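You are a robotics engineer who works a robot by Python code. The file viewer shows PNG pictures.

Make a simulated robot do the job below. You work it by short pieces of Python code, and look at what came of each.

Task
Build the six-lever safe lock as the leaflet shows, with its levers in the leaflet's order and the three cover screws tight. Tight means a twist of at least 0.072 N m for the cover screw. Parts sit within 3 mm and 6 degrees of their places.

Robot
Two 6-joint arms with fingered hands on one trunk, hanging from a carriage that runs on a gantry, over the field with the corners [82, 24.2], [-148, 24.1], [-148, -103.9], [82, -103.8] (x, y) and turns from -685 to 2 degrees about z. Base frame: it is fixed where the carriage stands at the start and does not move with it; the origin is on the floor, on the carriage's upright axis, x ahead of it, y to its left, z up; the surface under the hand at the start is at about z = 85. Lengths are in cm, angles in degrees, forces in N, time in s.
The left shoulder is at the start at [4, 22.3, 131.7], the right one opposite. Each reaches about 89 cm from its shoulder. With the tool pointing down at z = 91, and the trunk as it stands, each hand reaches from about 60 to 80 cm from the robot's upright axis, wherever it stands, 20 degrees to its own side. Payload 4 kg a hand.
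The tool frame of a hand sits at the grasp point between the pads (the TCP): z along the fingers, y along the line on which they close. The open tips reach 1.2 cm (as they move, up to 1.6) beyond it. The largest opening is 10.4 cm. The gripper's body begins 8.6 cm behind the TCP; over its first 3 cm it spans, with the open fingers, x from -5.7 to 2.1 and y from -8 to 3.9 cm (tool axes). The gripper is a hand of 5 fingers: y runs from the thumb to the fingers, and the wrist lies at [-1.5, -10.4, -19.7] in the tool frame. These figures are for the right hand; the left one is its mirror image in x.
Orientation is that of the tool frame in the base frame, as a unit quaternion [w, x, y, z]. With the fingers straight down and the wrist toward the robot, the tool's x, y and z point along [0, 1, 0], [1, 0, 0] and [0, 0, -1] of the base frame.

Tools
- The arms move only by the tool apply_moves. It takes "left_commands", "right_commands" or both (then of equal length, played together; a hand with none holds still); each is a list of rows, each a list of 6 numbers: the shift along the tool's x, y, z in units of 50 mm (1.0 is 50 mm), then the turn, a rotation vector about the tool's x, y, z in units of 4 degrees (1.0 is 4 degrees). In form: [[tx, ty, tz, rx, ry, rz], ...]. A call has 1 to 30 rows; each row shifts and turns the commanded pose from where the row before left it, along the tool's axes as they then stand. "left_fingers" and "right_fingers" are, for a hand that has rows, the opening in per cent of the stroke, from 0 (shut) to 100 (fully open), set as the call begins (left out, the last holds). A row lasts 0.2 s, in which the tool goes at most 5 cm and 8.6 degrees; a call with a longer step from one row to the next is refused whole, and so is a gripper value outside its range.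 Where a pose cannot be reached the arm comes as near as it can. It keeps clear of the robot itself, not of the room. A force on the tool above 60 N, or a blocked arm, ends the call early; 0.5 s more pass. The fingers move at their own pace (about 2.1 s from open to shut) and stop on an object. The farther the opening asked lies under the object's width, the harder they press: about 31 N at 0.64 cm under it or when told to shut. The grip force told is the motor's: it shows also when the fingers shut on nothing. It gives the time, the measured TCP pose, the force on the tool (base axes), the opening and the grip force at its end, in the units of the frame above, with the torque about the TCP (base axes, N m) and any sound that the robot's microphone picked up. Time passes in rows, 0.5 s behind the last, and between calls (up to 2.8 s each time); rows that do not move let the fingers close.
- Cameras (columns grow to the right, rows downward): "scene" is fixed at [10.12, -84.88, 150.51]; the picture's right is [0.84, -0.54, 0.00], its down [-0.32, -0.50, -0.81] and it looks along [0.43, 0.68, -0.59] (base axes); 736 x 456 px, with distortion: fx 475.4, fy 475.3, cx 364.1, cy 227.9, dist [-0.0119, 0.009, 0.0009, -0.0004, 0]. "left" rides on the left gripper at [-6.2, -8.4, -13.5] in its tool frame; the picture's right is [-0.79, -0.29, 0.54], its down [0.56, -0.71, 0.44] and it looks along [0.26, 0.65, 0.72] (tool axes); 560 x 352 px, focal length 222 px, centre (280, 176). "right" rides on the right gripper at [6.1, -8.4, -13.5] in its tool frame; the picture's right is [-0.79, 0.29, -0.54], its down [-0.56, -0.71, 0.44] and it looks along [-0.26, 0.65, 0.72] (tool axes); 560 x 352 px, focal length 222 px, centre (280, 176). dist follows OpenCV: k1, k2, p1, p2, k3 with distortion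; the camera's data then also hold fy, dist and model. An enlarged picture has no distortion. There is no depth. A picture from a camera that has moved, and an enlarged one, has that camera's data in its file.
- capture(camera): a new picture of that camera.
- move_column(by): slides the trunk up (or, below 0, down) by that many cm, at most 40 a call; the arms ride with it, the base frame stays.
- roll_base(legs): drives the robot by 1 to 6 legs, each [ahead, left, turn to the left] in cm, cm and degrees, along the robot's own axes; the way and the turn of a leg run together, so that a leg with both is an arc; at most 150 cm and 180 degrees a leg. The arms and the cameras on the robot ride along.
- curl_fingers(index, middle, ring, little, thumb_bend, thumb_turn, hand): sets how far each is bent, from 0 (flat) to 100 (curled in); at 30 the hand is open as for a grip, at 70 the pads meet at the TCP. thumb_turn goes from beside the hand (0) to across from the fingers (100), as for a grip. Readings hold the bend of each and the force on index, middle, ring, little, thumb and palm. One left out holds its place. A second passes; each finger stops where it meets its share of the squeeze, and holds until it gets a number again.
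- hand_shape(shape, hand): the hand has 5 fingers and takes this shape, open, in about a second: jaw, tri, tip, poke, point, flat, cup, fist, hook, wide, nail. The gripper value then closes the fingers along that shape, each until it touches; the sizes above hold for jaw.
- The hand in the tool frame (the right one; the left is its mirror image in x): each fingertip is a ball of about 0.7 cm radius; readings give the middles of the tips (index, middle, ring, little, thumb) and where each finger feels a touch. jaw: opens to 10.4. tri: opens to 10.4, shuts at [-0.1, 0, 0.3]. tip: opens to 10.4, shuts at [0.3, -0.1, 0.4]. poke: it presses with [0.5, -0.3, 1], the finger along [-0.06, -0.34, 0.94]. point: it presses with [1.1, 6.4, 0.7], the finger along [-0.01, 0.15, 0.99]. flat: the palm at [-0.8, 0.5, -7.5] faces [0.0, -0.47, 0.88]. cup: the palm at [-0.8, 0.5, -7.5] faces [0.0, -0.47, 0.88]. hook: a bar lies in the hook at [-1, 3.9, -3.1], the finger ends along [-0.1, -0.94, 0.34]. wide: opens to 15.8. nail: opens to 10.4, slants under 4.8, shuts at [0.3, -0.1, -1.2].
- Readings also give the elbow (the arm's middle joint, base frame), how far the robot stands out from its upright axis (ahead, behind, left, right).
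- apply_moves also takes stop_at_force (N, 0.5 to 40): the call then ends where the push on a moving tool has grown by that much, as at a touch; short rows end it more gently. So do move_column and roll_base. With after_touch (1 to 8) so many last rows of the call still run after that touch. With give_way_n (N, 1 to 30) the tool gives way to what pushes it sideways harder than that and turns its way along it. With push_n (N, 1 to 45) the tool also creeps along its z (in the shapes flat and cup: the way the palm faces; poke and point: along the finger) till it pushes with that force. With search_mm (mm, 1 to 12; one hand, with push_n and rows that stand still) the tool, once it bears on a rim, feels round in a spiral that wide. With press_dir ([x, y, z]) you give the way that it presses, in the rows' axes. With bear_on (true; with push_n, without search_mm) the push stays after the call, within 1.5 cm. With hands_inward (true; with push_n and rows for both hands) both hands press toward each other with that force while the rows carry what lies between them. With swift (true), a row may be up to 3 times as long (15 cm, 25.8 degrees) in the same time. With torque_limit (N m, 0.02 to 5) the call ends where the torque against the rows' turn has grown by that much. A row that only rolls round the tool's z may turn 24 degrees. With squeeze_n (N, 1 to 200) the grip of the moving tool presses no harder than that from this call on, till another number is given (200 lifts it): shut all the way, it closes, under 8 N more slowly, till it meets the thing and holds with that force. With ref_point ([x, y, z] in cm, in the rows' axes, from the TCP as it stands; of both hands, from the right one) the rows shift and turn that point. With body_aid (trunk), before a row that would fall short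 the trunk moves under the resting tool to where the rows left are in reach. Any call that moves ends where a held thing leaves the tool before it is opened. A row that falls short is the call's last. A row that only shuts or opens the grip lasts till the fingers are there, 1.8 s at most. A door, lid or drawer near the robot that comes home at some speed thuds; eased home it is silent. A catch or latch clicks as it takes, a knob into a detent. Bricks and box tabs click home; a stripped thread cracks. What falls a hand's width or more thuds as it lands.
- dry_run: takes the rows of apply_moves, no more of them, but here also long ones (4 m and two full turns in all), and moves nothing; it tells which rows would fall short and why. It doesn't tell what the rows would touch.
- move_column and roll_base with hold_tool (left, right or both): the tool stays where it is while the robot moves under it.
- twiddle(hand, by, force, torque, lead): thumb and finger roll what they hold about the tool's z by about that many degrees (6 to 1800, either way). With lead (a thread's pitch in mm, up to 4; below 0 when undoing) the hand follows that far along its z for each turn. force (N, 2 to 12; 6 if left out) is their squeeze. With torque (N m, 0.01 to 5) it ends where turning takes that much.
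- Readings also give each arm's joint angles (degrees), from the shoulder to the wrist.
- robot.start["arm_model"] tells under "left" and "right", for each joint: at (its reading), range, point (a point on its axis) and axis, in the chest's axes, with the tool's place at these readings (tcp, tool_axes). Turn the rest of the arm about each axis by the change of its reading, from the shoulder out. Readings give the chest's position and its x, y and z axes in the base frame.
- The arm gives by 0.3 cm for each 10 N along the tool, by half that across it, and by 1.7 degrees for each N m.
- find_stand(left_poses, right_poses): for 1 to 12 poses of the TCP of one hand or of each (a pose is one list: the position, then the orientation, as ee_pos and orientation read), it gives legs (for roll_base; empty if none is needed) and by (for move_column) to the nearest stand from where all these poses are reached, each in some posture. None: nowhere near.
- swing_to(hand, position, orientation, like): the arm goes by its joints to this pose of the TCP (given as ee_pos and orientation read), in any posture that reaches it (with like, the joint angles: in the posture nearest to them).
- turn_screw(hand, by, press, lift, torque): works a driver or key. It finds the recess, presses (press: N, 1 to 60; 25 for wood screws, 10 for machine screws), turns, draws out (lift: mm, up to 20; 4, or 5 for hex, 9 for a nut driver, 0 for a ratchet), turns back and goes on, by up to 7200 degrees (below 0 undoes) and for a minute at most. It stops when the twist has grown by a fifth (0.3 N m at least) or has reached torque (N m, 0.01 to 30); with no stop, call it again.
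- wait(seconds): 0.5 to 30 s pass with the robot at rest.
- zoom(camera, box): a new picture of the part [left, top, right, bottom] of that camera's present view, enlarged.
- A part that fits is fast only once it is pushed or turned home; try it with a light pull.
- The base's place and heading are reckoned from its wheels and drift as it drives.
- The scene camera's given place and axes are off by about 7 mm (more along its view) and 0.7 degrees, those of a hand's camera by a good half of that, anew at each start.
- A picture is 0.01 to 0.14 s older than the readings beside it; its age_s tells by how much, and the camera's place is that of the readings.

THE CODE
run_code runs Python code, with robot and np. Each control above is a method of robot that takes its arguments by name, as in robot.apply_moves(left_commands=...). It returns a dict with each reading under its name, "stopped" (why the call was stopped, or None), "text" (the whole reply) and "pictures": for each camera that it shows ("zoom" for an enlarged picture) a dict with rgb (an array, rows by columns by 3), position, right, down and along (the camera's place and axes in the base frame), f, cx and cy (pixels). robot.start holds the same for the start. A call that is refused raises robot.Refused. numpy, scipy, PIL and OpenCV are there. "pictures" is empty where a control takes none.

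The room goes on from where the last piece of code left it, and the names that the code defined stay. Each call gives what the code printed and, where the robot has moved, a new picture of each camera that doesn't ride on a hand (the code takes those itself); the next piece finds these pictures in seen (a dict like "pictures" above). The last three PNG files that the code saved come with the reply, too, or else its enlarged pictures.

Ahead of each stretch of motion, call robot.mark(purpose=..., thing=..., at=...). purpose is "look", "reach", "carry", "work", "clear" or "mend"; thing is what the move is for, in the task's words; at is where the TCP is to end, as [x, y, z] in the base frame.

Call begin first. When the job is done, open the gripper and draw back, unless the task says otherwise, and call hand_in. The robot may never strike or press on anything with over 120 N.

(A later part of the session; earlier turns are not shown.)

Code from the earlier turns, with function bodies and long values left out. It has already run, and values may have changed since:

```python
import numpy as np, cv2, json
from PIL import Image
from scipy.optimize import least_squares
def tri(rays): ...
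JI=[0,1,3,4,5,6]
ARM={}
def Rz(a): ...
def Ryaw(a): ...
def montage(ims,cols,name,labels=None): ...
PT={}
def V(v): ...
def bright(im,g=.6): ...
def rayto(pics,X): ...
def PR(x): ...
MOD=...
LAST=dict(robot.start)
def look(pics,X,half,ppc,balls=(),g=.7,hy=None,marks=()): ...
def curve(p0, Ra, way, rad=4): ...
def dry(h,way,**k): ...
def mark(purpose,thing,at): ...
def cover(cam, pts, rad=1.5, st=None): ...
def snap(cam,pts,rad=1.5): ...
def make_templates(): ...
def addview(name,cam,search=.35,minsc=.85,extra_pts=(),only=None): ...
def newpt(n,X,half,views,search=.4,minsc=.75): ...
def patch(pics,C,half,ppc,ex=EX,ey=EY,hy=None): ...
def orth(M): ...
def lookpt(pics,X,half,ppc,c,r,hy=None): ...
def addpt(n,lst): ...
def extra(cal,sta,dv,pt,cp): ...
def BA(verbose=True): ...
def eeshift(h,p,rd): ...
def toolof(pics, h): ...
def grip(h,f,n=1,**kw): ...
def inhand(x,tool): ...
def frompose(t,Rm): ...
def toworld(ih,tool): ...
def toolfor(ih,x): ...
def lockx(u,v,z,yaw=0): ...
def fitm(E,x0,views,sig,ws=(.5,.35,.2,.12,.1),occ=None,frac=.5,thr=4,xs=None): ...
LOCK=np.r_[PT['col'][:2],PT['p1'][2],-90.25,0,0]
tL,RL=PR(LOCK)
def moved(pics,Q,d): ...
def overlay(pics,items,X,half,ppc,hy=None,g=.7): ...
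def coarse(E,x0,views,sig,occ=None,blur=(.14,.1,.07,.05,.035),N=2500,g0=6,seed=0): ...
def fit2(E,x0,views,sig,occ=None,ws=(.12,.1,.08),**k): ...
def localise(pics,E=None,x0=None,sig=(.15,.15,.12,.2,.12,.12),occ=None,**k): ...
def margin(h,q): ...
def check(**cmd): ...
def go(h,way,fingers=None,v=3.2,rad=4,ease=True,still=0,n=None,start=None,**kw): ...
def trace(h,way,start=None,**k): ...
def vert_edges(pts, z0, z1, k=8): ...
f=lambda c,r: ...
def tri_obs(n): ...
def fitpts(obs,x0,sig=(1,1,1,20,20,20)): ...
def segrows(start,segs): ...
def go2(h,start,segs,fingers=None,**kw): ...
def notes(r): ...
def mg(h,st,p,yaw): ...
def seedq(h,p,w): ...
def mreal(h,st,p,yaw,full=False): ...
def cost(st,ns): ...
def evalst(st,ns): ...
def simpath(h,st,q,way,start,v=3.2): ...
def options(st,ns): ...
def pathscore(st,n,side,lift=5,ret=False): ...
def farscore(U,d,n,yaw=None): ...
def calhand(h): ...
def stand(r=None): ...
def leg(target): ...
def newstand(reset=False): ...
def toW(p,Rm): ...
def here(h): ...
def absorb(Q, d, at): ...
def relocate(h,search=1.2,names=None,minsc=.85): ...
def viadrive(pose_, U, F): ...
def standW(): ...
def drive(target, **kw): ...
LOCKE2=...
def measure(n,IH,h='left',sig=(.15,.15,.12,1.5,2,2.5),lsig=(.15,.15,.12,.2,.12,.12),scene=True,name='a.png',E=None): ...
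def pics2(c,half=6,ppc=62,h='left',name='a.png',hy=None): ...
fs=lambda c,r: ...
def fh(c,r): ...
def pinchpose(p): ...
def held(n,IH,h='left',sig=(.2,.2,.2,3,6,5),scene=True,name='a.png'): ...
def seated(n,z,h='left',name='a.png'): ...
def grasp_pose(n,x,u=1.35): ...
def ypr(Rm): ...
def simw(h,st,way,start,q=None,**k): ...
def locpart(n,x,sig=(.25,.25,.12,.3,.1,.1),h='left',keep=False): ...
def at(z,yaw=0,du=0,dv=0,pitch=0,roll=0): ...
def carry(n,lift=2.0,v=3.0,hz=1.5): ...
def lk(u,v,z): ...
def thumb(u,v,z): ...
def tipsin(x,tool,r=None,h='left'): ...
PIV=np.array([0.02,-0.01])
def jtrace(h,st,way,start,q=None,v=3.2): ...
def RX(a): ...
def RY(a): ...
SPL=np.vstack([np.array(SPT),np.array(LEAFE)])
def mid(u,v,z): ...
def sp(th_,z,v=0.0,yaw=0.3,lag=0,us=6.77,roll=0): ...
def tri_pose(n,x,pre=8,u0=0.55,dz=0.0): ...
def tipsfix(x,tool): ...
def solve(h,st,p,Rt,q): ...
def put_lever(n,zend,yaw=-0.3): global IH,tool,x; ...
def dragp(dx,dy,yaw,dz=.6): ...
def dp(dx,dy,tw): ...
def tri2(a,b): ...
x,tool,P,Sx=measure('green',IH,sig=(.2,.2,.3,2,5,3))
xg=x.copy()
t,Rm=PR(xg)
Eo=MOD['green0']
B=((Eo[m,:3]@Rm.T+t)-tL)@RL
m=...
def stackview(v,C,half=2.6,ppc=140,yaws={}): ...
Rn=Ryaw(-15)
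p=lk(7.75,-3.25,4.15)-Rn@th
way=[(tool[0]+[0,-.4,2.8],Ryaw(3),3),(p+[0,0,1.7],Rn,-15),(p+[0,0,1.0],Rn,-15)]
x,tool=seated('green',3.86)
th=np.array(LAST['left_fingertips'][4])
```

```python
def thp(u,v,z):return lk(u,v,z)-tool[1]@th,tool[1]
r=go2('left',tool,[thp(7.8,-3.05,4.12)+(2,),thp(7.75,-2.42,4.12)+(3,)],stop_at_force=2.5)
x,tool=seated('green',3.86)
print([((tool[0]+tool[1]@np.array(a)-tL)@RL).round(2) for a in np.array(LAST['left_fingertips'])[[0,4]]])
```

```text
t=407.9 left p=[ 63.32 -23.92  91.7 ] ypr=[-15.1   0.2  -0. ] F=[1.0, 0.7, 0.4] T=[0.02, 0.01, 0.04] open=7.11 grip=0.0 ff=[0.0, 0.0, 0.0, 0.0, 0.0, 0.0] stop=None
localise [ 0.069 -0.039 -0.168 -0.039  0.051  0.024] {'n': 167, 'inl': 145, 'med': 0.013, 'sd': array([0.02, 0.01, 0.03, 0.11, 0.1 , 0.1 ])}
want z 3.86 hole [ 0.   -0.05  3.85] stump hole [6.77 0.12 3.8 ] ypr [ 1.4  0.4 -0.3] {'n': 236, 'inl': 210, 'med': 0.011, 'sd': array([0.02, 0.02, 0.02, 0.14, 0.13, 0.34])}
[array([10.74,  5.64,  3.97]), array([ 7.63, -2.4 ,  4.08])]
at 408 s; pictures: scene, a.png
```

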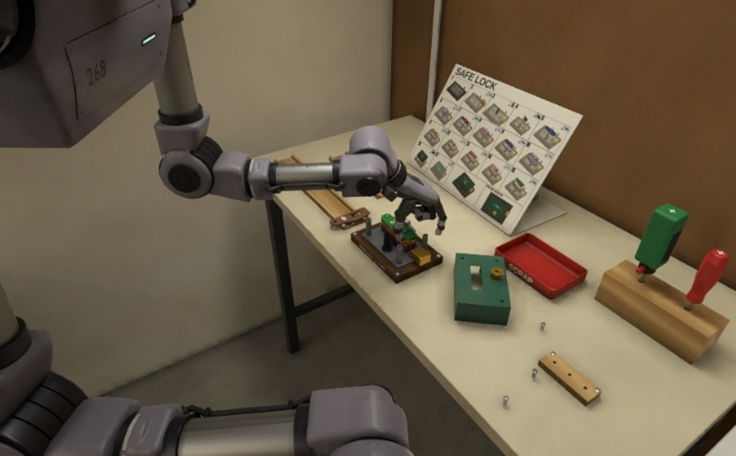

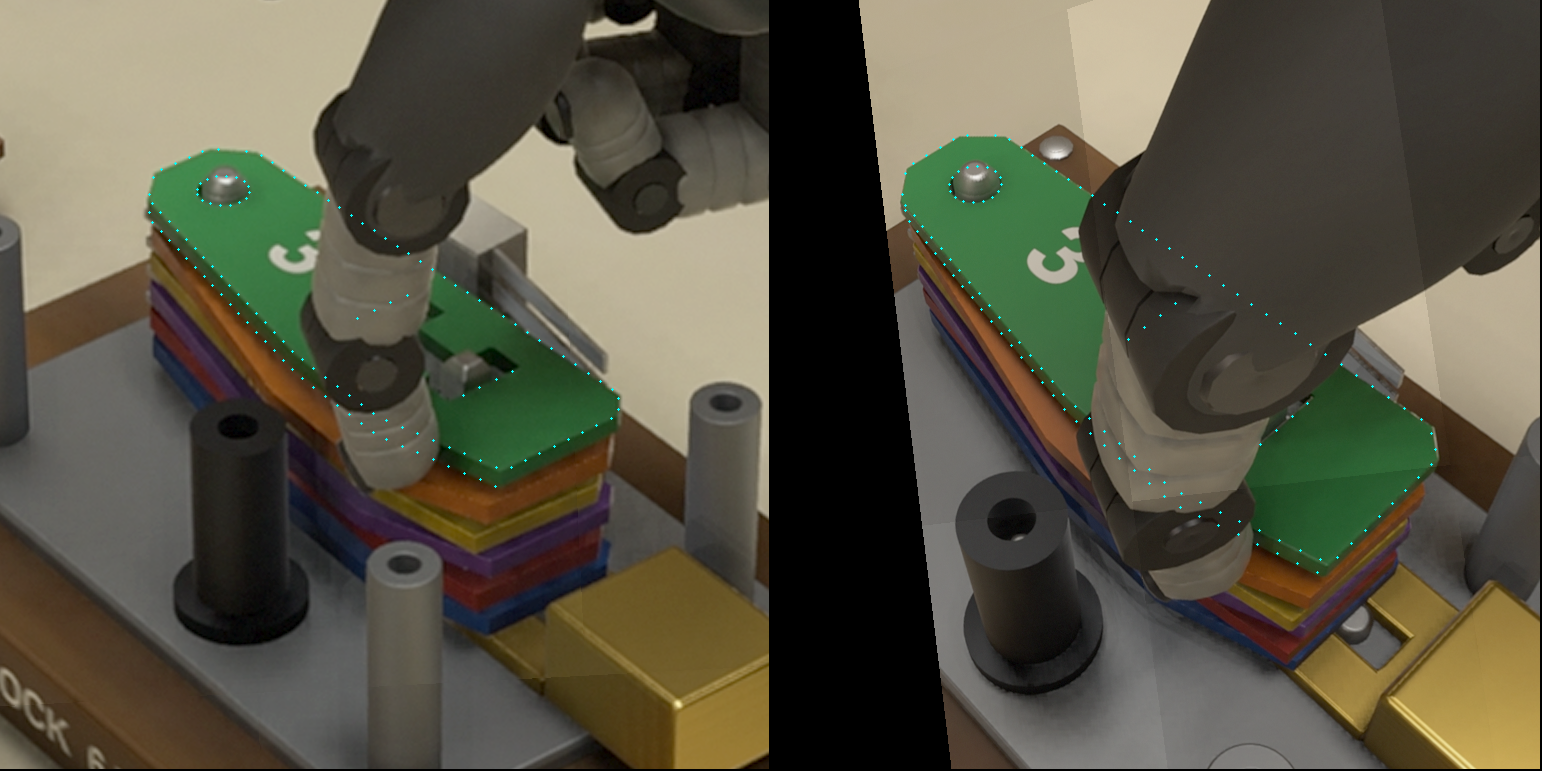

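```python
ctr=lk(5,0,3.6);P=snap('left',[lk(u,v,zz) for u in(0,4,8,12) for v in(-4,2) for zz in(0,4)],2.5);Sx=snap('scene',[ctr],9)
P,Q,d=localise(P,LOCKE2)
xs,info=fit2(SPL,lockx(3.37,2.75,3.88,0),[P,Sx],(.1,.1,.1,3,1,1));print(((xs[:3]-tL)@RL).round(2),(xs[3:]-[LOCK[3],0,0]).round(1),info)
z=robot.zoom(camera='scene',box=[400,60,600,240])['pictures']['zoom']['rgb'];Image.fromarray(z).save('a.png')
z=robot.zoom(camera='scene',box=[440,235,620,420])['pictures']['zoom']['rgb'];Image.fromarray(z).save('b.png')
z=robot.zoom(camera='scene',box=[580,190,736,370])['pictures']['zoom']['rgb'];Image.fromarray(z).save('c.png')
print({k:np.round(v,2).tolist() for k,v in PT.items()})
```

```text
localise [ 0.067 -0.04  -0.168 -0.029  0.048  0.021] {'n': 166, 'inl': 146, 'med': 0.012, 'sd': array([0.02, 0.01, 0.03, 0.11, 0.1 , 0.1 ])}
[3.33 2.72 3.9 ] [ 5.5 -0.3 -0.2] {'n': 45, 'inl': 38, 'med': 0.016, 'sd': array([0.05, 0.06, 0.06, 0.87, 0.83, 0.87])}
{'postA': [57.22, -14.1, 91.61], 'postB': [57.19, -25.72, 91.61], 'postC': [64.08, -25.47, 91.61], 'cov1': [66.98, -33.86, 89.83], 'cov2': [72.21, -38.17, 89.83], 'sleeve': [51.02, -27.38, 88.75], 'blk1': [64.41, -59.82, 86.47], 'blk2': [64.48, -62.87, 86.46], 'blk3': [64.45, -65.84, 86.46], 'd4': [75.12, 29.73, 85.87], 'd2': [73.15, 20.84, 86.63], 'd5p': [56.47, 6.68, 86.63], 'd6': [56.42, 1.05, 86.63], 'd5b': [56.45, -4.55, 86.63], 'd1': [68.33, -1.38, 86.33], 'd3': [76.76, -6.45, 85.44], 'n1': [100.44, 10.08, 108.33], 'n5': [99.01, -22.12, 108.38], 'n6': [97.14, 10.12, 102.63], 'n7': [96.8, 2.16, 102.64], 'n9': [96.07, -13.99, 102.61], 'n10': [95.7, -22.19, 102.63], 'n11': [93.85, 10.16, 96.9], 'n12': [93.48, 1.99, 96.89], 'n13': [93.15, -6.05, 96.94], 'n14': [92.8, -14.03, 96.94], 'n15': [92.44, -22.06, 96.93], 'n17': [90.19, 2.17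, 91.21], 'key1': [88.62, -11.09, 89.44], 'key2': [87.02, -23.51, 87.61], 'abv': [89.27, -21.82, 91.39], 'scr': [89.82, -4.02, 91.02], 'cov3': [64.68, -46.89, 89.83], 'cc1': [64.82, -49.07, 89.83], 'cc2': [57.61, -42.83, 89.83], 'cb2': [57.59, -42.82, 85.13], 'bh': [53.89, -44.56, 87.0], 'piv': [61.59, -15.03, 91.42], 'sq': [64.2, -18.48, 89.82], 'g1': [61.49, -18.05, 87.81], 'g2': [61.49, -24.26, 87.81], 'key': [57.7, -20.65, 90.38], 'p1': [64.93, -12.94, 87.42], 'p2': [64.92, -26.81, 87.41], 'p3': [56.1, -12.94, 87.41], 'p4': [56.07, -26.8, 87.41], 'col': [61.49, -15.08, 87.84]}
at 408 s; pictures: a.png, b.png, c.png
```

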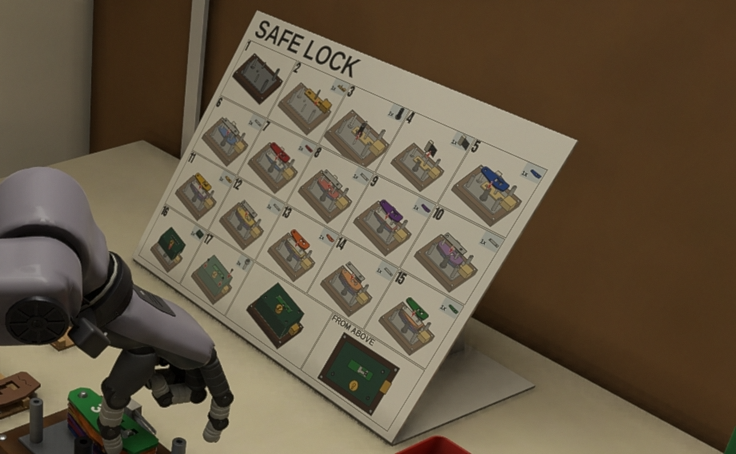

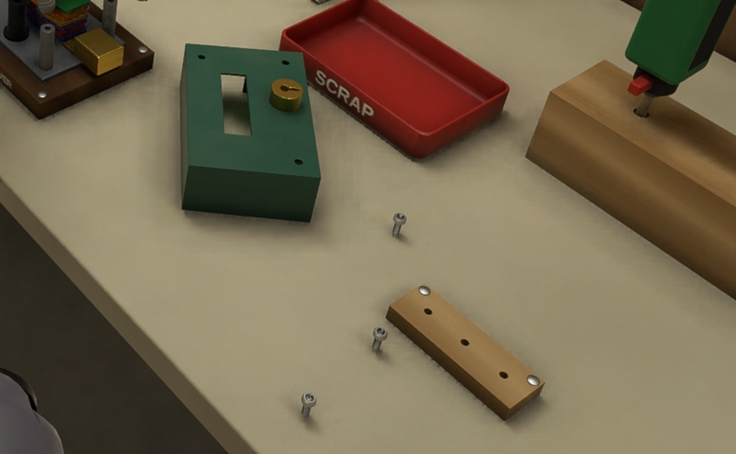

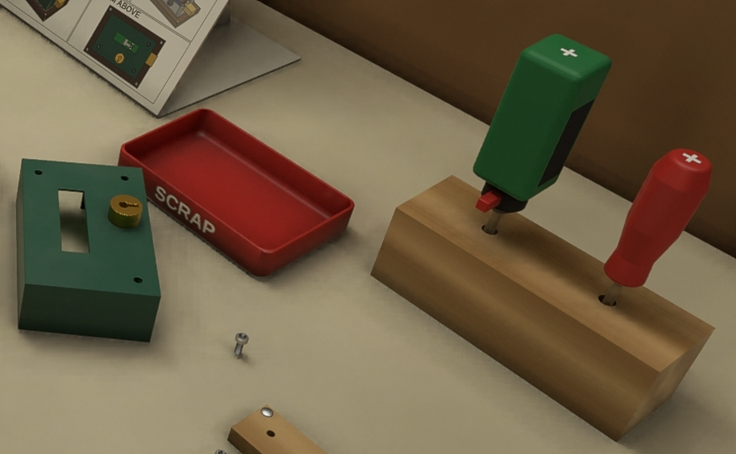

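```python
print(SPL.round(2)[:,:3].tolist())
C=lk(5,2.3,3.5)
montage([overlay(v,[(SPL,xs),(SPL,lockx(3.37,2.75,3.88,0))],C,3.6,100,hy=3) for v in (Sx,P)],2,'a.png')
```

```text
[[-0.78, 0.58, 0.0], [-0.62, 0.58, 0.0], [-0.47, 0.58, 0.0], [-0.31, 0.58, 0.0], [-0.16, 0.58, 0.0], [-0.0, 0.58, 0.0], [0.16, 0.58, 0.0], [0.31, 0.58, 0.0], [0.47, 0.58, 0.0], [0.62, 0.58, 0.0], [0.78, 0.58, 0.0], [0.88, 0.48, 0.0], [0.88, 0.32, 0.0], [0.88, 0.16, 0.0], [0.88, 0.0, 0.0], [0.88, -0.16, 0.0], [0.88, -0.32, 0.0], [0.88, -0.48, 0.0], [0.78, -0.58, 0.0], [0.62, -0.58, 0.0], [0.47, -0.58, 0.0], [0.31, -0.58, 0.0], [0.16, -0.58, 0.0], [0.0, -0.58, 0.0], [-0.16, -0.58, 0.0], [-0.31, -0.58, 0.0], [-0.47, -0.58, 0.0], [-0.62, -0.58, 0.0], [-0.78, -0.58, 0.0], [-0.88, -0.48, 0.0], [-0.88, -0.32, 0.0], [-0.88, -0.16, 0.0], [-0.88, 0.0, 0.0], [-0.88, 0.16, 0.0], [-0.88, 0.32, 0.0], [-0.88, 0.48, 0.0], [1.47, -0.39, -0.05], [1.65, -0.43, -0.05], [1.84, -0.47, -0.05], [2.02, -0.5, -0.05], [2.21, -0.54, -0.05], [2.4, -0.58, -0.05], [2.58, -0.61, -0.05], [2.77, -0.65, -0.05], [2.95, -0.69, -0.05], [3.14, -0.72, -0.05], [3.33, -0.76, -0.05], [3.51, -0.8, -0.05], [3.7, -0.83, -0.05], [3.88, -0.87, -0.05]]
at 408 s; pictures: a.png
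```

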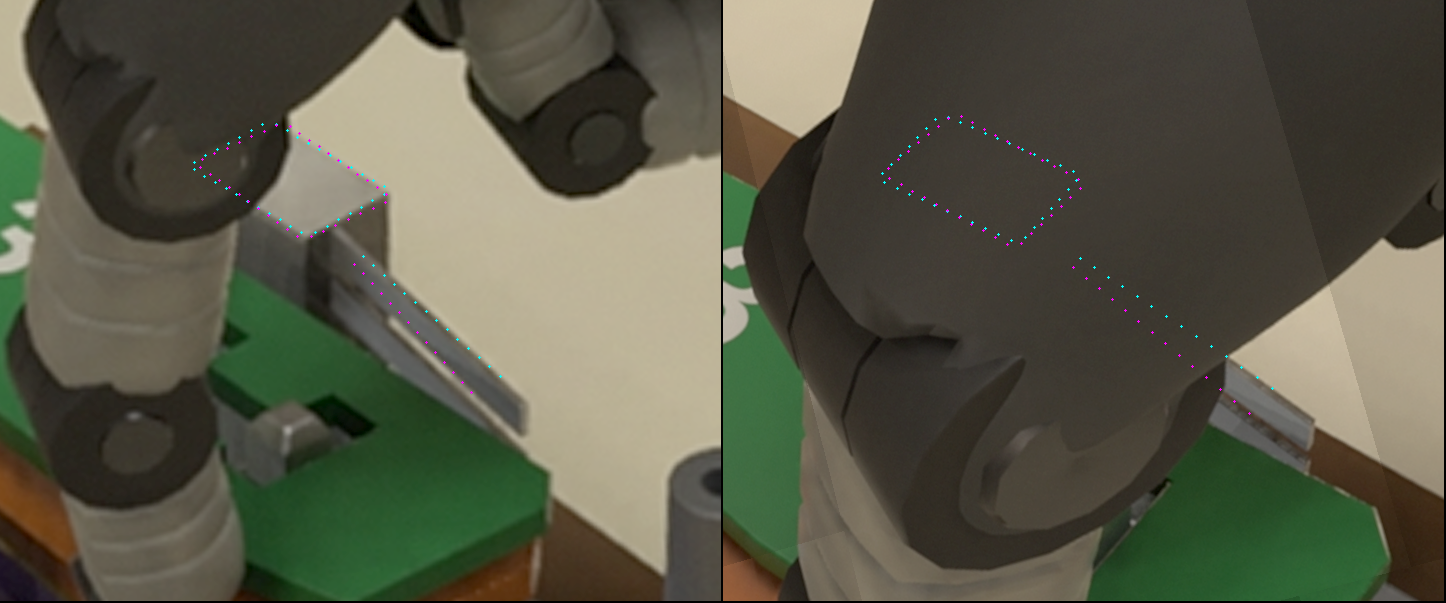

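```python
tool=toolof(P,'left');ix=np.array(LAST['left_fingertips'][0])
def ixp(u,v,z):return lk(u,v,z)-tool[1]@ix,tool[1]
way=[(tool[0]+[-.3,0,1.3],tool[1]),ixp(7.1,3.5,5.2),ixp(7.1,3.4,3.65)]
print(simw('left',standW(),way,tool))
for w in way[1:]+[ixp(7.1,2.75,3.65)]:print('thumb',((w[0]+w[1]@th-tL)@RL).round(2))
mark('mend','spring block',ixp(7.1,2.75,3.65)[0])
r=go('left',way,start=tool,v=1.2,rad=1.0,stop_at_force=3)
def chk():
    global P,Sx,tool,xs
    P=snap('left',[lk(u,v,zz) for u in(0,4,8,12) for v in(-4,2) for zz in(0,4)],2.5);Sx=snap('scene',[ctr],9)
    P,Q,d=localise(P,LOCKE2);tool=toolof(P,'left')
    xs,info=fit2(SPL,lockx(3.37,2.75,3.88,2.5),[P,Sx],(.1,.1,.1,3,1,1));print('spring',((xs[:3]-tL)@RL).round(2),(xs[3:]-[LOCK[3],0,0]).round(1),info)
    print([((tool[0]+tool[1]@np.array(a)-tL)@RL).round(2) for a in np.array(LAST['left_fingertips'])[[0,4]]])
    montage([overlay(v,[(SPL,xs),(SPL,lockx(3.37,2.75,3.88,0))],lk(5,1.5,3.5),4.5,82,hy=4) for v in (Sx,P)],2,'a.png')
chk()
```

```text
(array([-14.,   3., 106., -12., -58.,  25.]), np.float64(11.4), 58, 6)
thumb [ 4.1  -4.47  5.31]
thumb [ 4.1  -4.57  3.76]
thumb [ 4.1  -5.22  3.76]
t=411.1 left p=[ 61.03 -20.08  91.49] ypr=[-15.1   0.2   0.1] F=[0.4, 0.5, -0.4] T=[0.04, -0.01, 0.03] open=7.11 grip=0.1 ff=[0.1, 0.1, 0.1, 0.1, 0.0, 0.0] stop=None

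localise [-0.128 -0.087 -0.046 -0.058 -0.01   0.058] {'n': 239, 'inl': 231, 'med': 0.009, 'sd': array([0.01, 0.01, 0.02, 0.07, 0.09, 0.09])}
spring [3.33 2.73 3.9 ] [ 5.5 -0.5 -0.4] {'n': 72, 'inl': 56, 'med': 0.022, 'sd': array([0.04, 0.04, 0.04, 0.83, 0.76, 0.83])}
[array([7.07, 3.4 , 3.64]), array([ 3.95, -4.63,  3.78])]
at 411 s; pictures: scene, a.png
```

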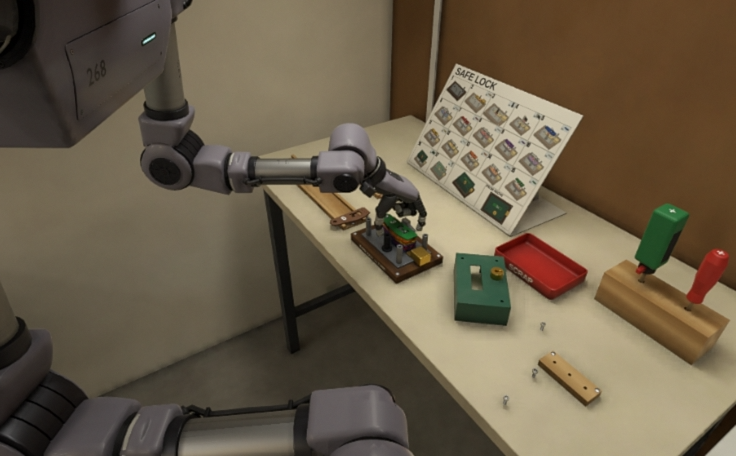

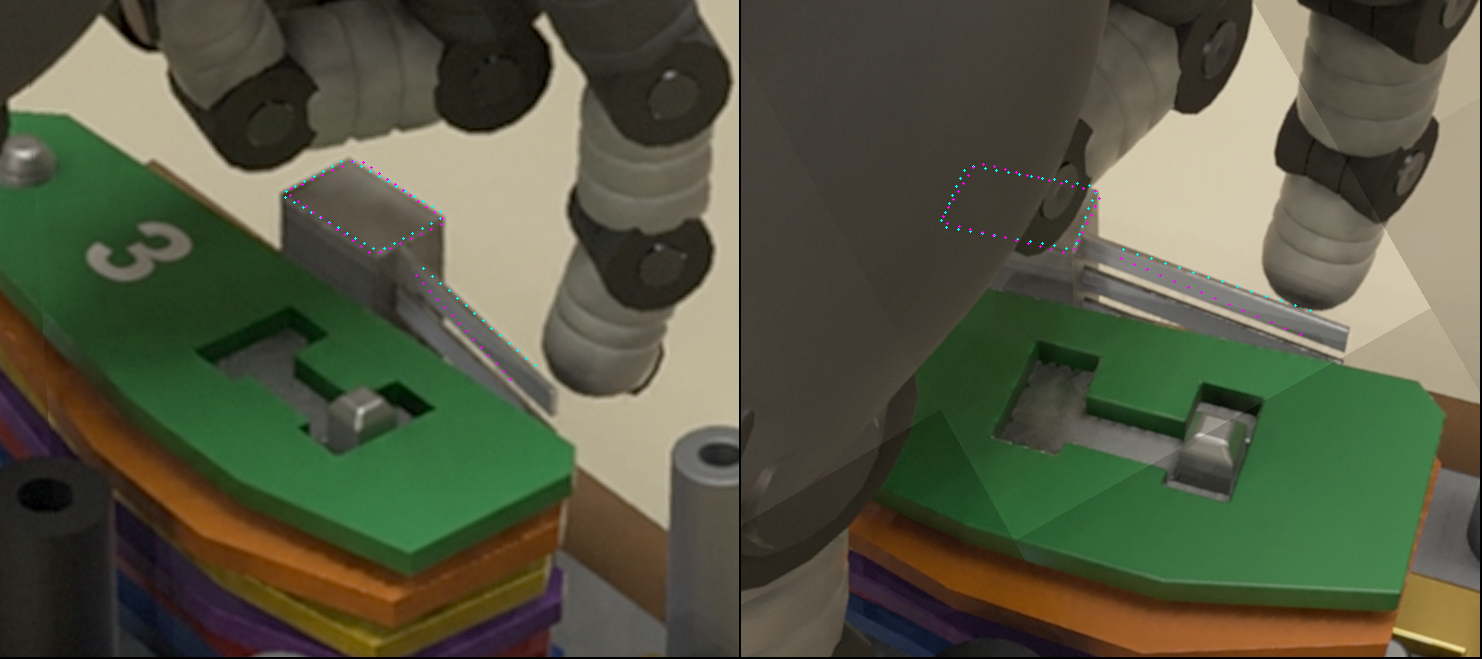

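```python
r=go2('left',tool,[ixp(7.05,2.72,3.64)+(4,)],stop_at_force=2)
chk()
```

```text
t=412.2 left p=[ 60.34 -20.05  91.35] ypr=[-15.1   0.2   0.1] F=[0.7, 0.1, 0.5] T=[0.0, 0.03, 0.0] open=7.11 grip=0.1 ff=[0.0, 0.0, 0.1, 0.0, 0.0, 0.0] stop=None
localise [-0.048 -0.046 -0.142 -0.046  0.013  0.026] {'n': 235, 'inl': 215, 'med': 0.01, 'sd': array([0.01, 0.01, 0.02, 0.07, 0.09, 0.09])}
spring [3.35 2.69 3.9 ] [2.1 0.1 0.1] {'n': 74, 'inl': 60, 'med': 0.02, 'sd': array([0.03, 0.03, 0.03, 0.8 , 0.72, 0.8 ])}
[array([7.02, 2.7 , 3.56]), array([ 3.89, -5.33,  3.69])]
at 412 s; pictures: scene, a.png
```

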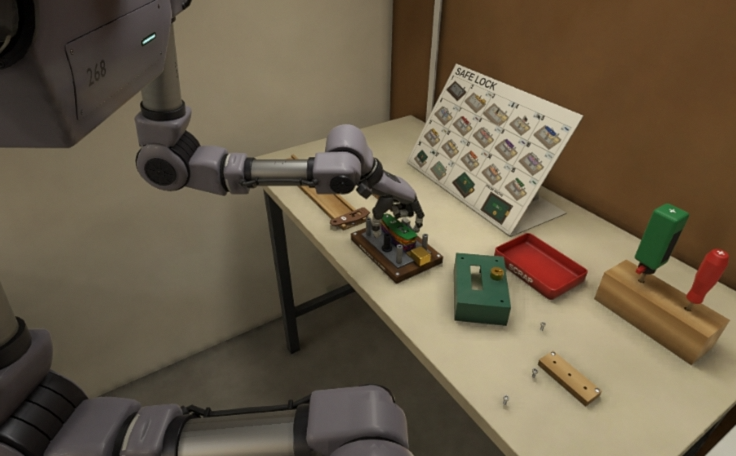

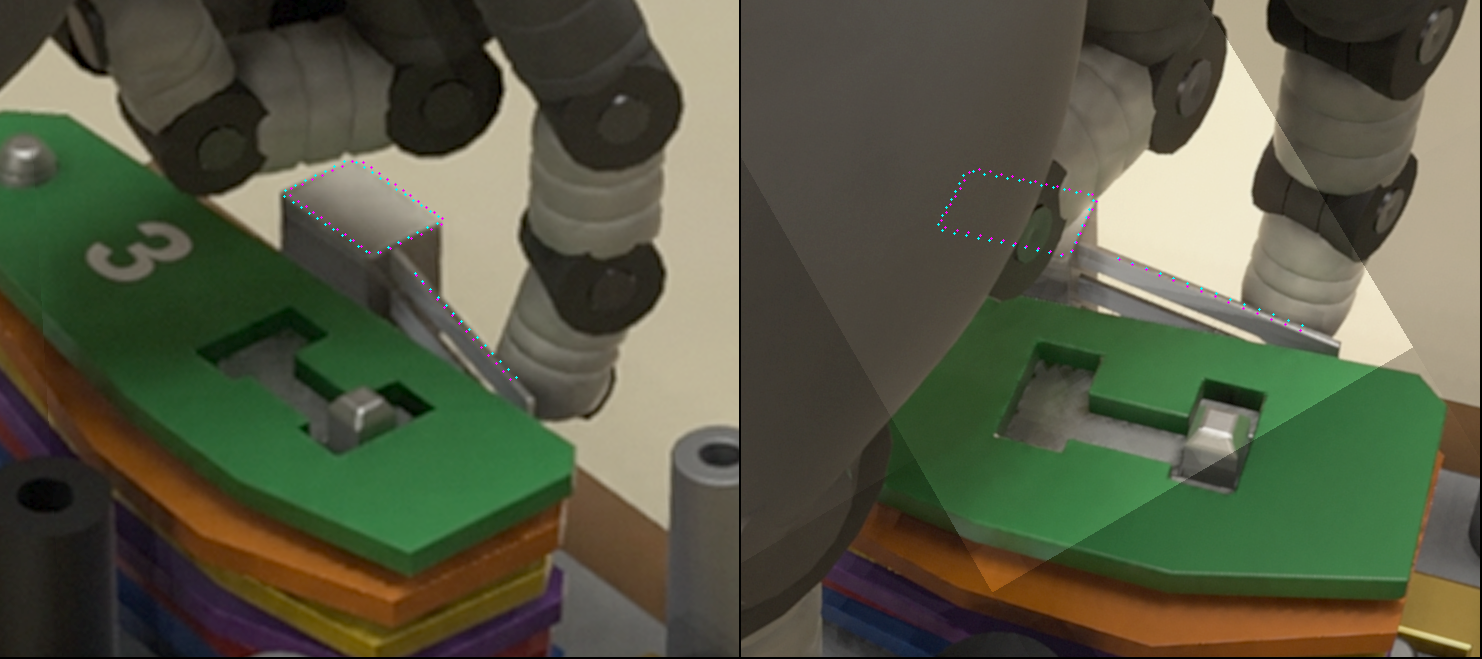

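```python
HOLE={'A':np.array([-1.01,-4.29]),'B':np.array([10.59,-4.27]),'C':np.array([10.37,2.55])}
src=np.array([HOLE[k] for k in 'CBA']);dst=np.array([PT[k][:2] for k in('cov1','cov2','cov3')])
s=least_squares(lambda a:(src@Rz(a[2])[:2,:2].T+a[:2]-dst).ravel(),[62,-44,49]);print(s.x,s.fun.round(2))
xC=np.array([s.x[0],s.x[1],89.83,s.x[2],0,0]);tC,RC=PR(xC)
for k in('cc1','cc2','cb2'):print(k,((PT[k]-tC)@RC).round(2))
Sx=snap('scene',[tC+RC@[5,-1,0]],11)
def partview(v,x,c,hx,hy,ppc,z=0):
    t,Rm=PR(x);C=t+Rm@[c[0],c[1],z];im=bright(patch(v,C,hx,ppc,Rm[:,0],-Rm[:,1],hy),.6).copy();H,W=im.shape[:2];ov=im.copy()
    for u in np.arange(np.ceil(c[0]-hx),c[0]+hx):
        k=int(round((W-1)/2+(u-c[0])*ppc));cv2.line(ov,(k,0),(k,H),(0,255,255),1);[cv2.putText(a,f'{u:g}',(k+2,H-4),0,.42,(0,255,255),1) for a in(im,ov)]
    for w in np.arange(np.ceil(c[1]-hy),c[1]+hy):
        k=int(round((H-1)/2-(w-c[1])*ppc));cv2.line(ov,(0,k),(W,k),(0,255,255),1);[cv2.putText(a,f'{w:g}',(2,k-2),0,.42,(0,255,255),1) for a in(im,ov)]
    return cv2.addWeighted(im,.8,ov,.2,0)
montage([partview(v,xC,(4.8,-1),9,6.5,42) for v in (Sx,V('R0'),V('R1'),V('R2'))],2,'a.png')
```

```text
[ 62.08  -43.341  48.981] [-0.02  0.01  0.04  0.01 -0.02 -0.02]
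cc1 [-2.53 -5.82  0.  ]
cc2 [-2.55  3.7  -0.  ]
cb2 [-2.56  3.73 -4.7 ]
at 412 s; pictures: a.png
```

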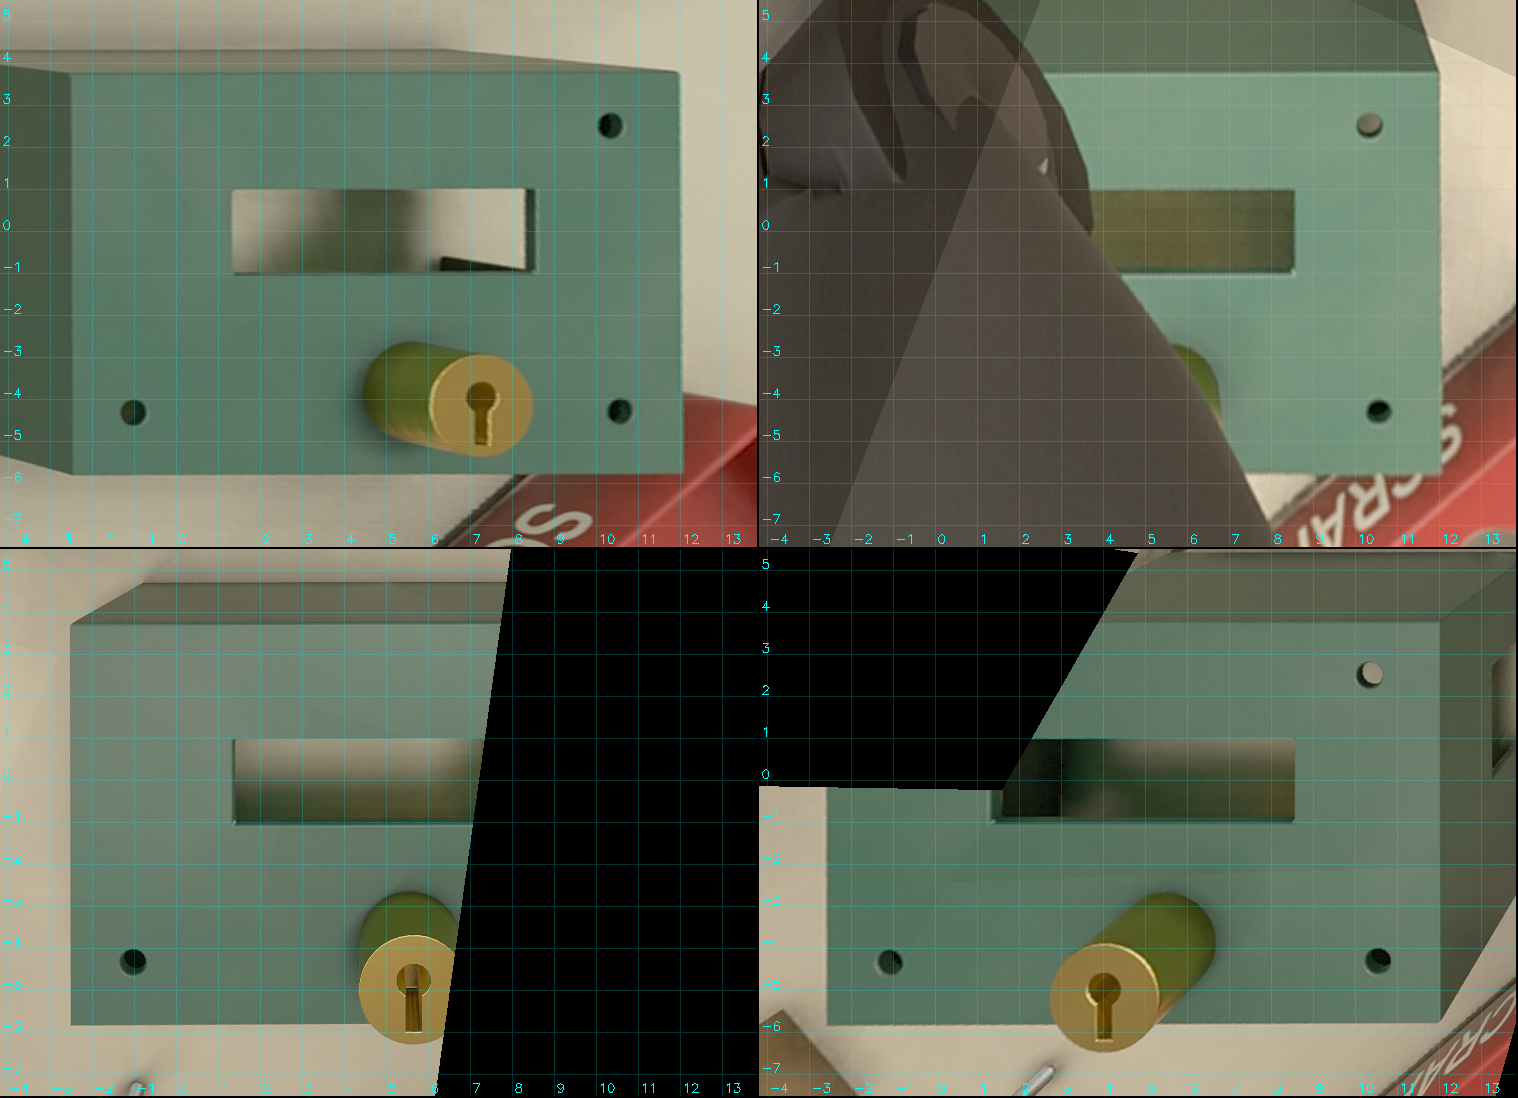

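```python
for v in('R0','R1','R2'):print(v,V(v)[0]['position'].round(1))
def wall(v,u,c,hx,hy,ppc):
    C=tC+RC@[u,c[0],c[1]];im=bright(patch(v,C,hx,ppc,RC[:,1],-RC[:,2],hy),.55).copy();H,W=im.shape[:2];ov=im.copy()
    for a in np.arange(np.ceil(c[0]-hx),c[0]+hx):
        k=int(round((W-1)/2+(a-c[0])*ppc));cv2.line(ov,(k,0),(k,H),(0,255,255),1);cv2.putText(im,f'{a:g}',(k+2,H-4),0,.42,(0,255,255),1)
    for w in np.arange(np.ceil(c[1]-hy),c[1]+hy):
        k=int(round((H-1)/2-(w-c[1])*ppc));cv2.line(ov,(0,k),(W,k),(0,255,255),1);cv2.putText(im,f'{w:g}',(2,k-2),0,.42,(0,255,255),1)
    return cv2.addWeighted(im,.8,ov,.2,0)
montage([wall(V(v),12.05,(-1,-2.4),5.5,3.2,65) for v in('R2','L0')]+[wall(V(v),12.05,(-1,-2.4),5.5,3.2,65) for v in('L1','R0')],2,'a.png')
SC0=[np.array([60,-59.2,86.3]),np.array([52.3,-60.2,86.3]),np.array([69,-53,86.3])]
Sx=snap('scene',SC0,3)
montage([look(v,c,2,90) for c in SC0 for v in (Sx,V('R0'),V('R1'),V('R2'))],4,'b.png')
```

```text
R0 [ 43.9 -22.2 123.4]
R1 [ 59.3 -34.6 105.2]
R2 [ 68.1 -19.  107. ]
at 412 s; pictures: a.png, b.png
```

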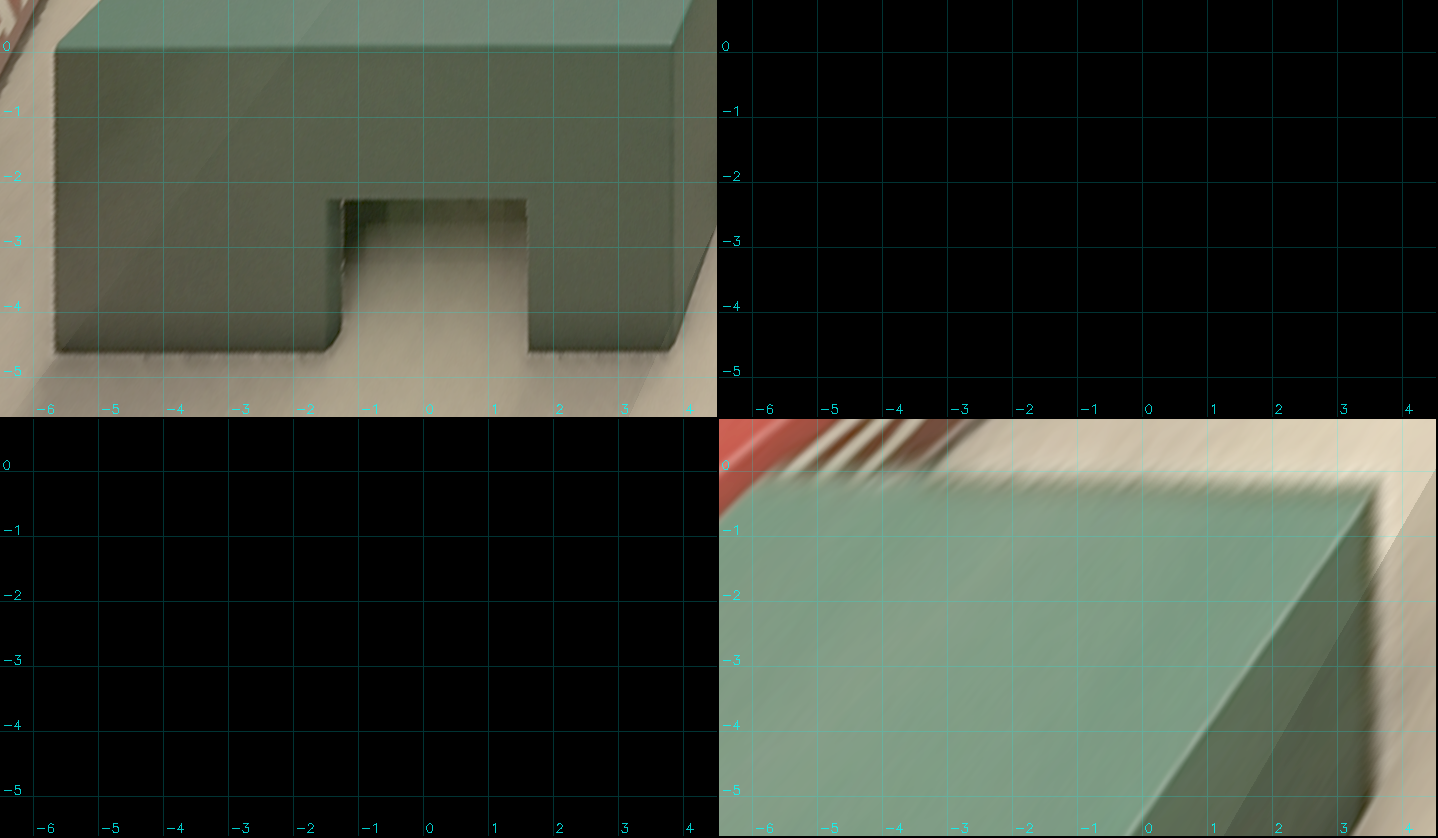

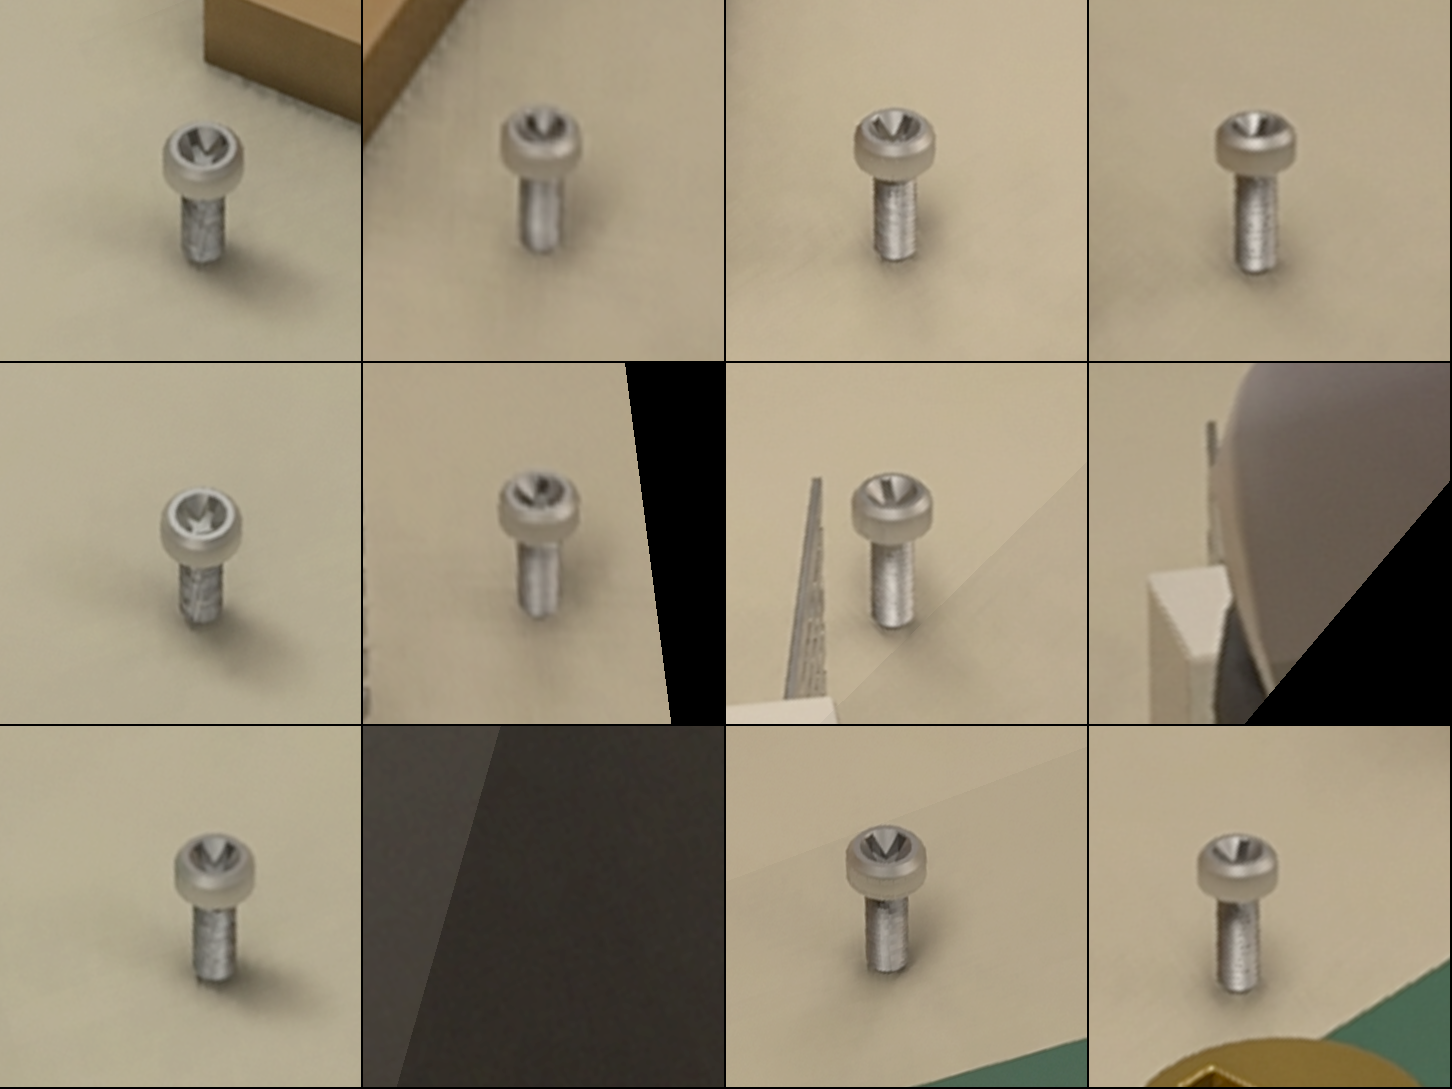

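```python
vs=[Sx,V('R0'),V('R1'),V('R2')]
obs=[{0:(203,146),1:(541,125),2:(894,128),3:(1255,126)},{0:(201,512),1:(539,491),2:(891,492)},{0:(214,854),2:(886,846),3:(1237,849)}]
SCR=[]
for i,o in enumerate(obs):
    X,e=tri([rayto(vs[k],lookpt(vs[k],SC0[i],2,90,p[0]-363*k,p[1]-363*i)) for k,p in o.items()]);SCR.append(X);print(X.round(2),np.round(e,2))
D0=np.array([86.5,-57,98.]);Sd=snap('scene',[D0],14)
montage([look(v,D0,8,24,hy=14) for v in (Sd,V('R0'),V('R1'),V('R2'))],4,'a.png')
```

```text
[ 60.13 -59.42  86.87] [0.   0.02 0.02 0.01]
[ 52.41 -60.41  86.88] [0.01 0.01 0.01]
[ 69.36 -53.22  86.89] [0.01 0.02 0.01]
at 412 s; pictures: a.png
```

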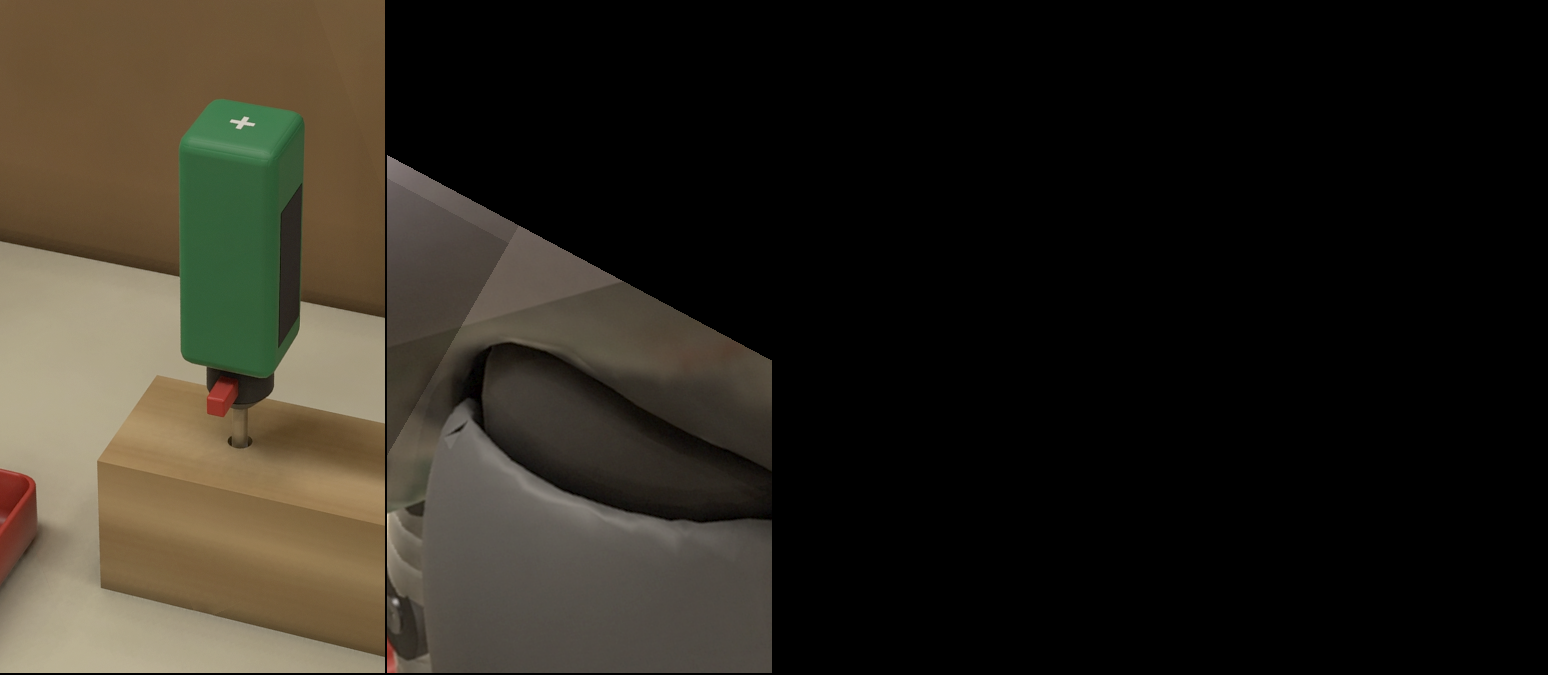

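```python
def onz(v,X,z):
    o,d=rayto(v,X);return o+d*(z-o[2])/d[2]
def above(v,X,xy):
    o,d=rayto(v,X);k=((xy-o[:2])@d[:2])/(d[:2]@d[:2]);return o+d*k
L=lambda c,r:lookpt(Sd,D0,8,24,c,r,14)
b=onz(Sd,L(101,587),85.03);tp=above(Sd,L(101,461),b[:2]);print(b,tp,onz(Sd,L(157,377),tp[2]),onz(Sd,L(384,656),85.03))
hole=onz(Sd,L(240,441),tp[2]);print('hole',hole,'top',above(Sd,L(242,123),hole[:2]))
zt=above(Sd,L(242,123),hole[:2])[2]
print([onz(Sd,L(*p),zt).round(2) for p in[(180,142),(272,155),(305,113),(217,98)]])
print('body bottom',above(Sd,L(182,362),onz(Sd,L(180,142),zt)[:2]))
print(robot.start['arm_model']['right'])
print(np.array(LAST['right_joint angles'])[JI],ARM['right']['rng'])
```

```text
[ 84.549 -53.408  85.03 ] [ 84.607 -53.544  91.96 ] [ 91.434 -53.448  91.96 ] [ 84.535 -66.531  85.03 ]
hole [ 88.095 -58.625  91.96 ] top [ 88.063 -58.536 107.514]
[array([ 85.71, -56.79, 107.51]), array([ 85.98, -60.51, 107.51]), array([ 89.76, -60.61, 107.51]), array([ 89.74, -56.86, 107.51])]
body bottom [ 85.731 -56.845  97.141]
{'at': [30.82, 3.29, 0.0, 120.48, 3.61, -114.21, 1.84], 'range': [[-66.0, 170.0], [-23.0, 147.0], [0.0, 0.0], [2.0, 144.0], [-164.0, 164.0], [-115.0, 115.0], [-172.0, 172.0]], 'point': [[4.0, -15.23, 0.0], [4.0, -22.3, 0.0], [9.28, -22.89, -8.85], [24.2, -24.27, -27.95], [31.6, -24.13, -20.74], [41.86, -29.78, -2.21], [45.17, -29.78, -6.6]], 'axis': [[0.0, -1.0, 0.0], [-0.8588, 0.0, -0.5123], [0.0, 0.0, 0.0], [-0.0294, -0.9984, 0.0493], [0.4807, 0.0291, 0.8764], [0.0258, -0.9995, 0.019], [0.6023, 0.0004, -0.7983]], 'slides': [False, False, False, False, False, False, False], 'tcp': [52.32, -28.27, -21.93], 'tool_axes': [[-0.0002, 1.0, 0.0003], [1.0, 0.0002, 0.0006], [0.0006, 0.0003, -1.0]]}
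[ -4.5  11.4 102.7   9.9 -61.3   3.1] [[ -66.  170.]
 [ -23.  147.]
 [   2.  144.]
 [-164.  164.]
 [-115.  115.]
 [-172.  172.]]
at 412 s; pictures: none, as the robot has not moved
```

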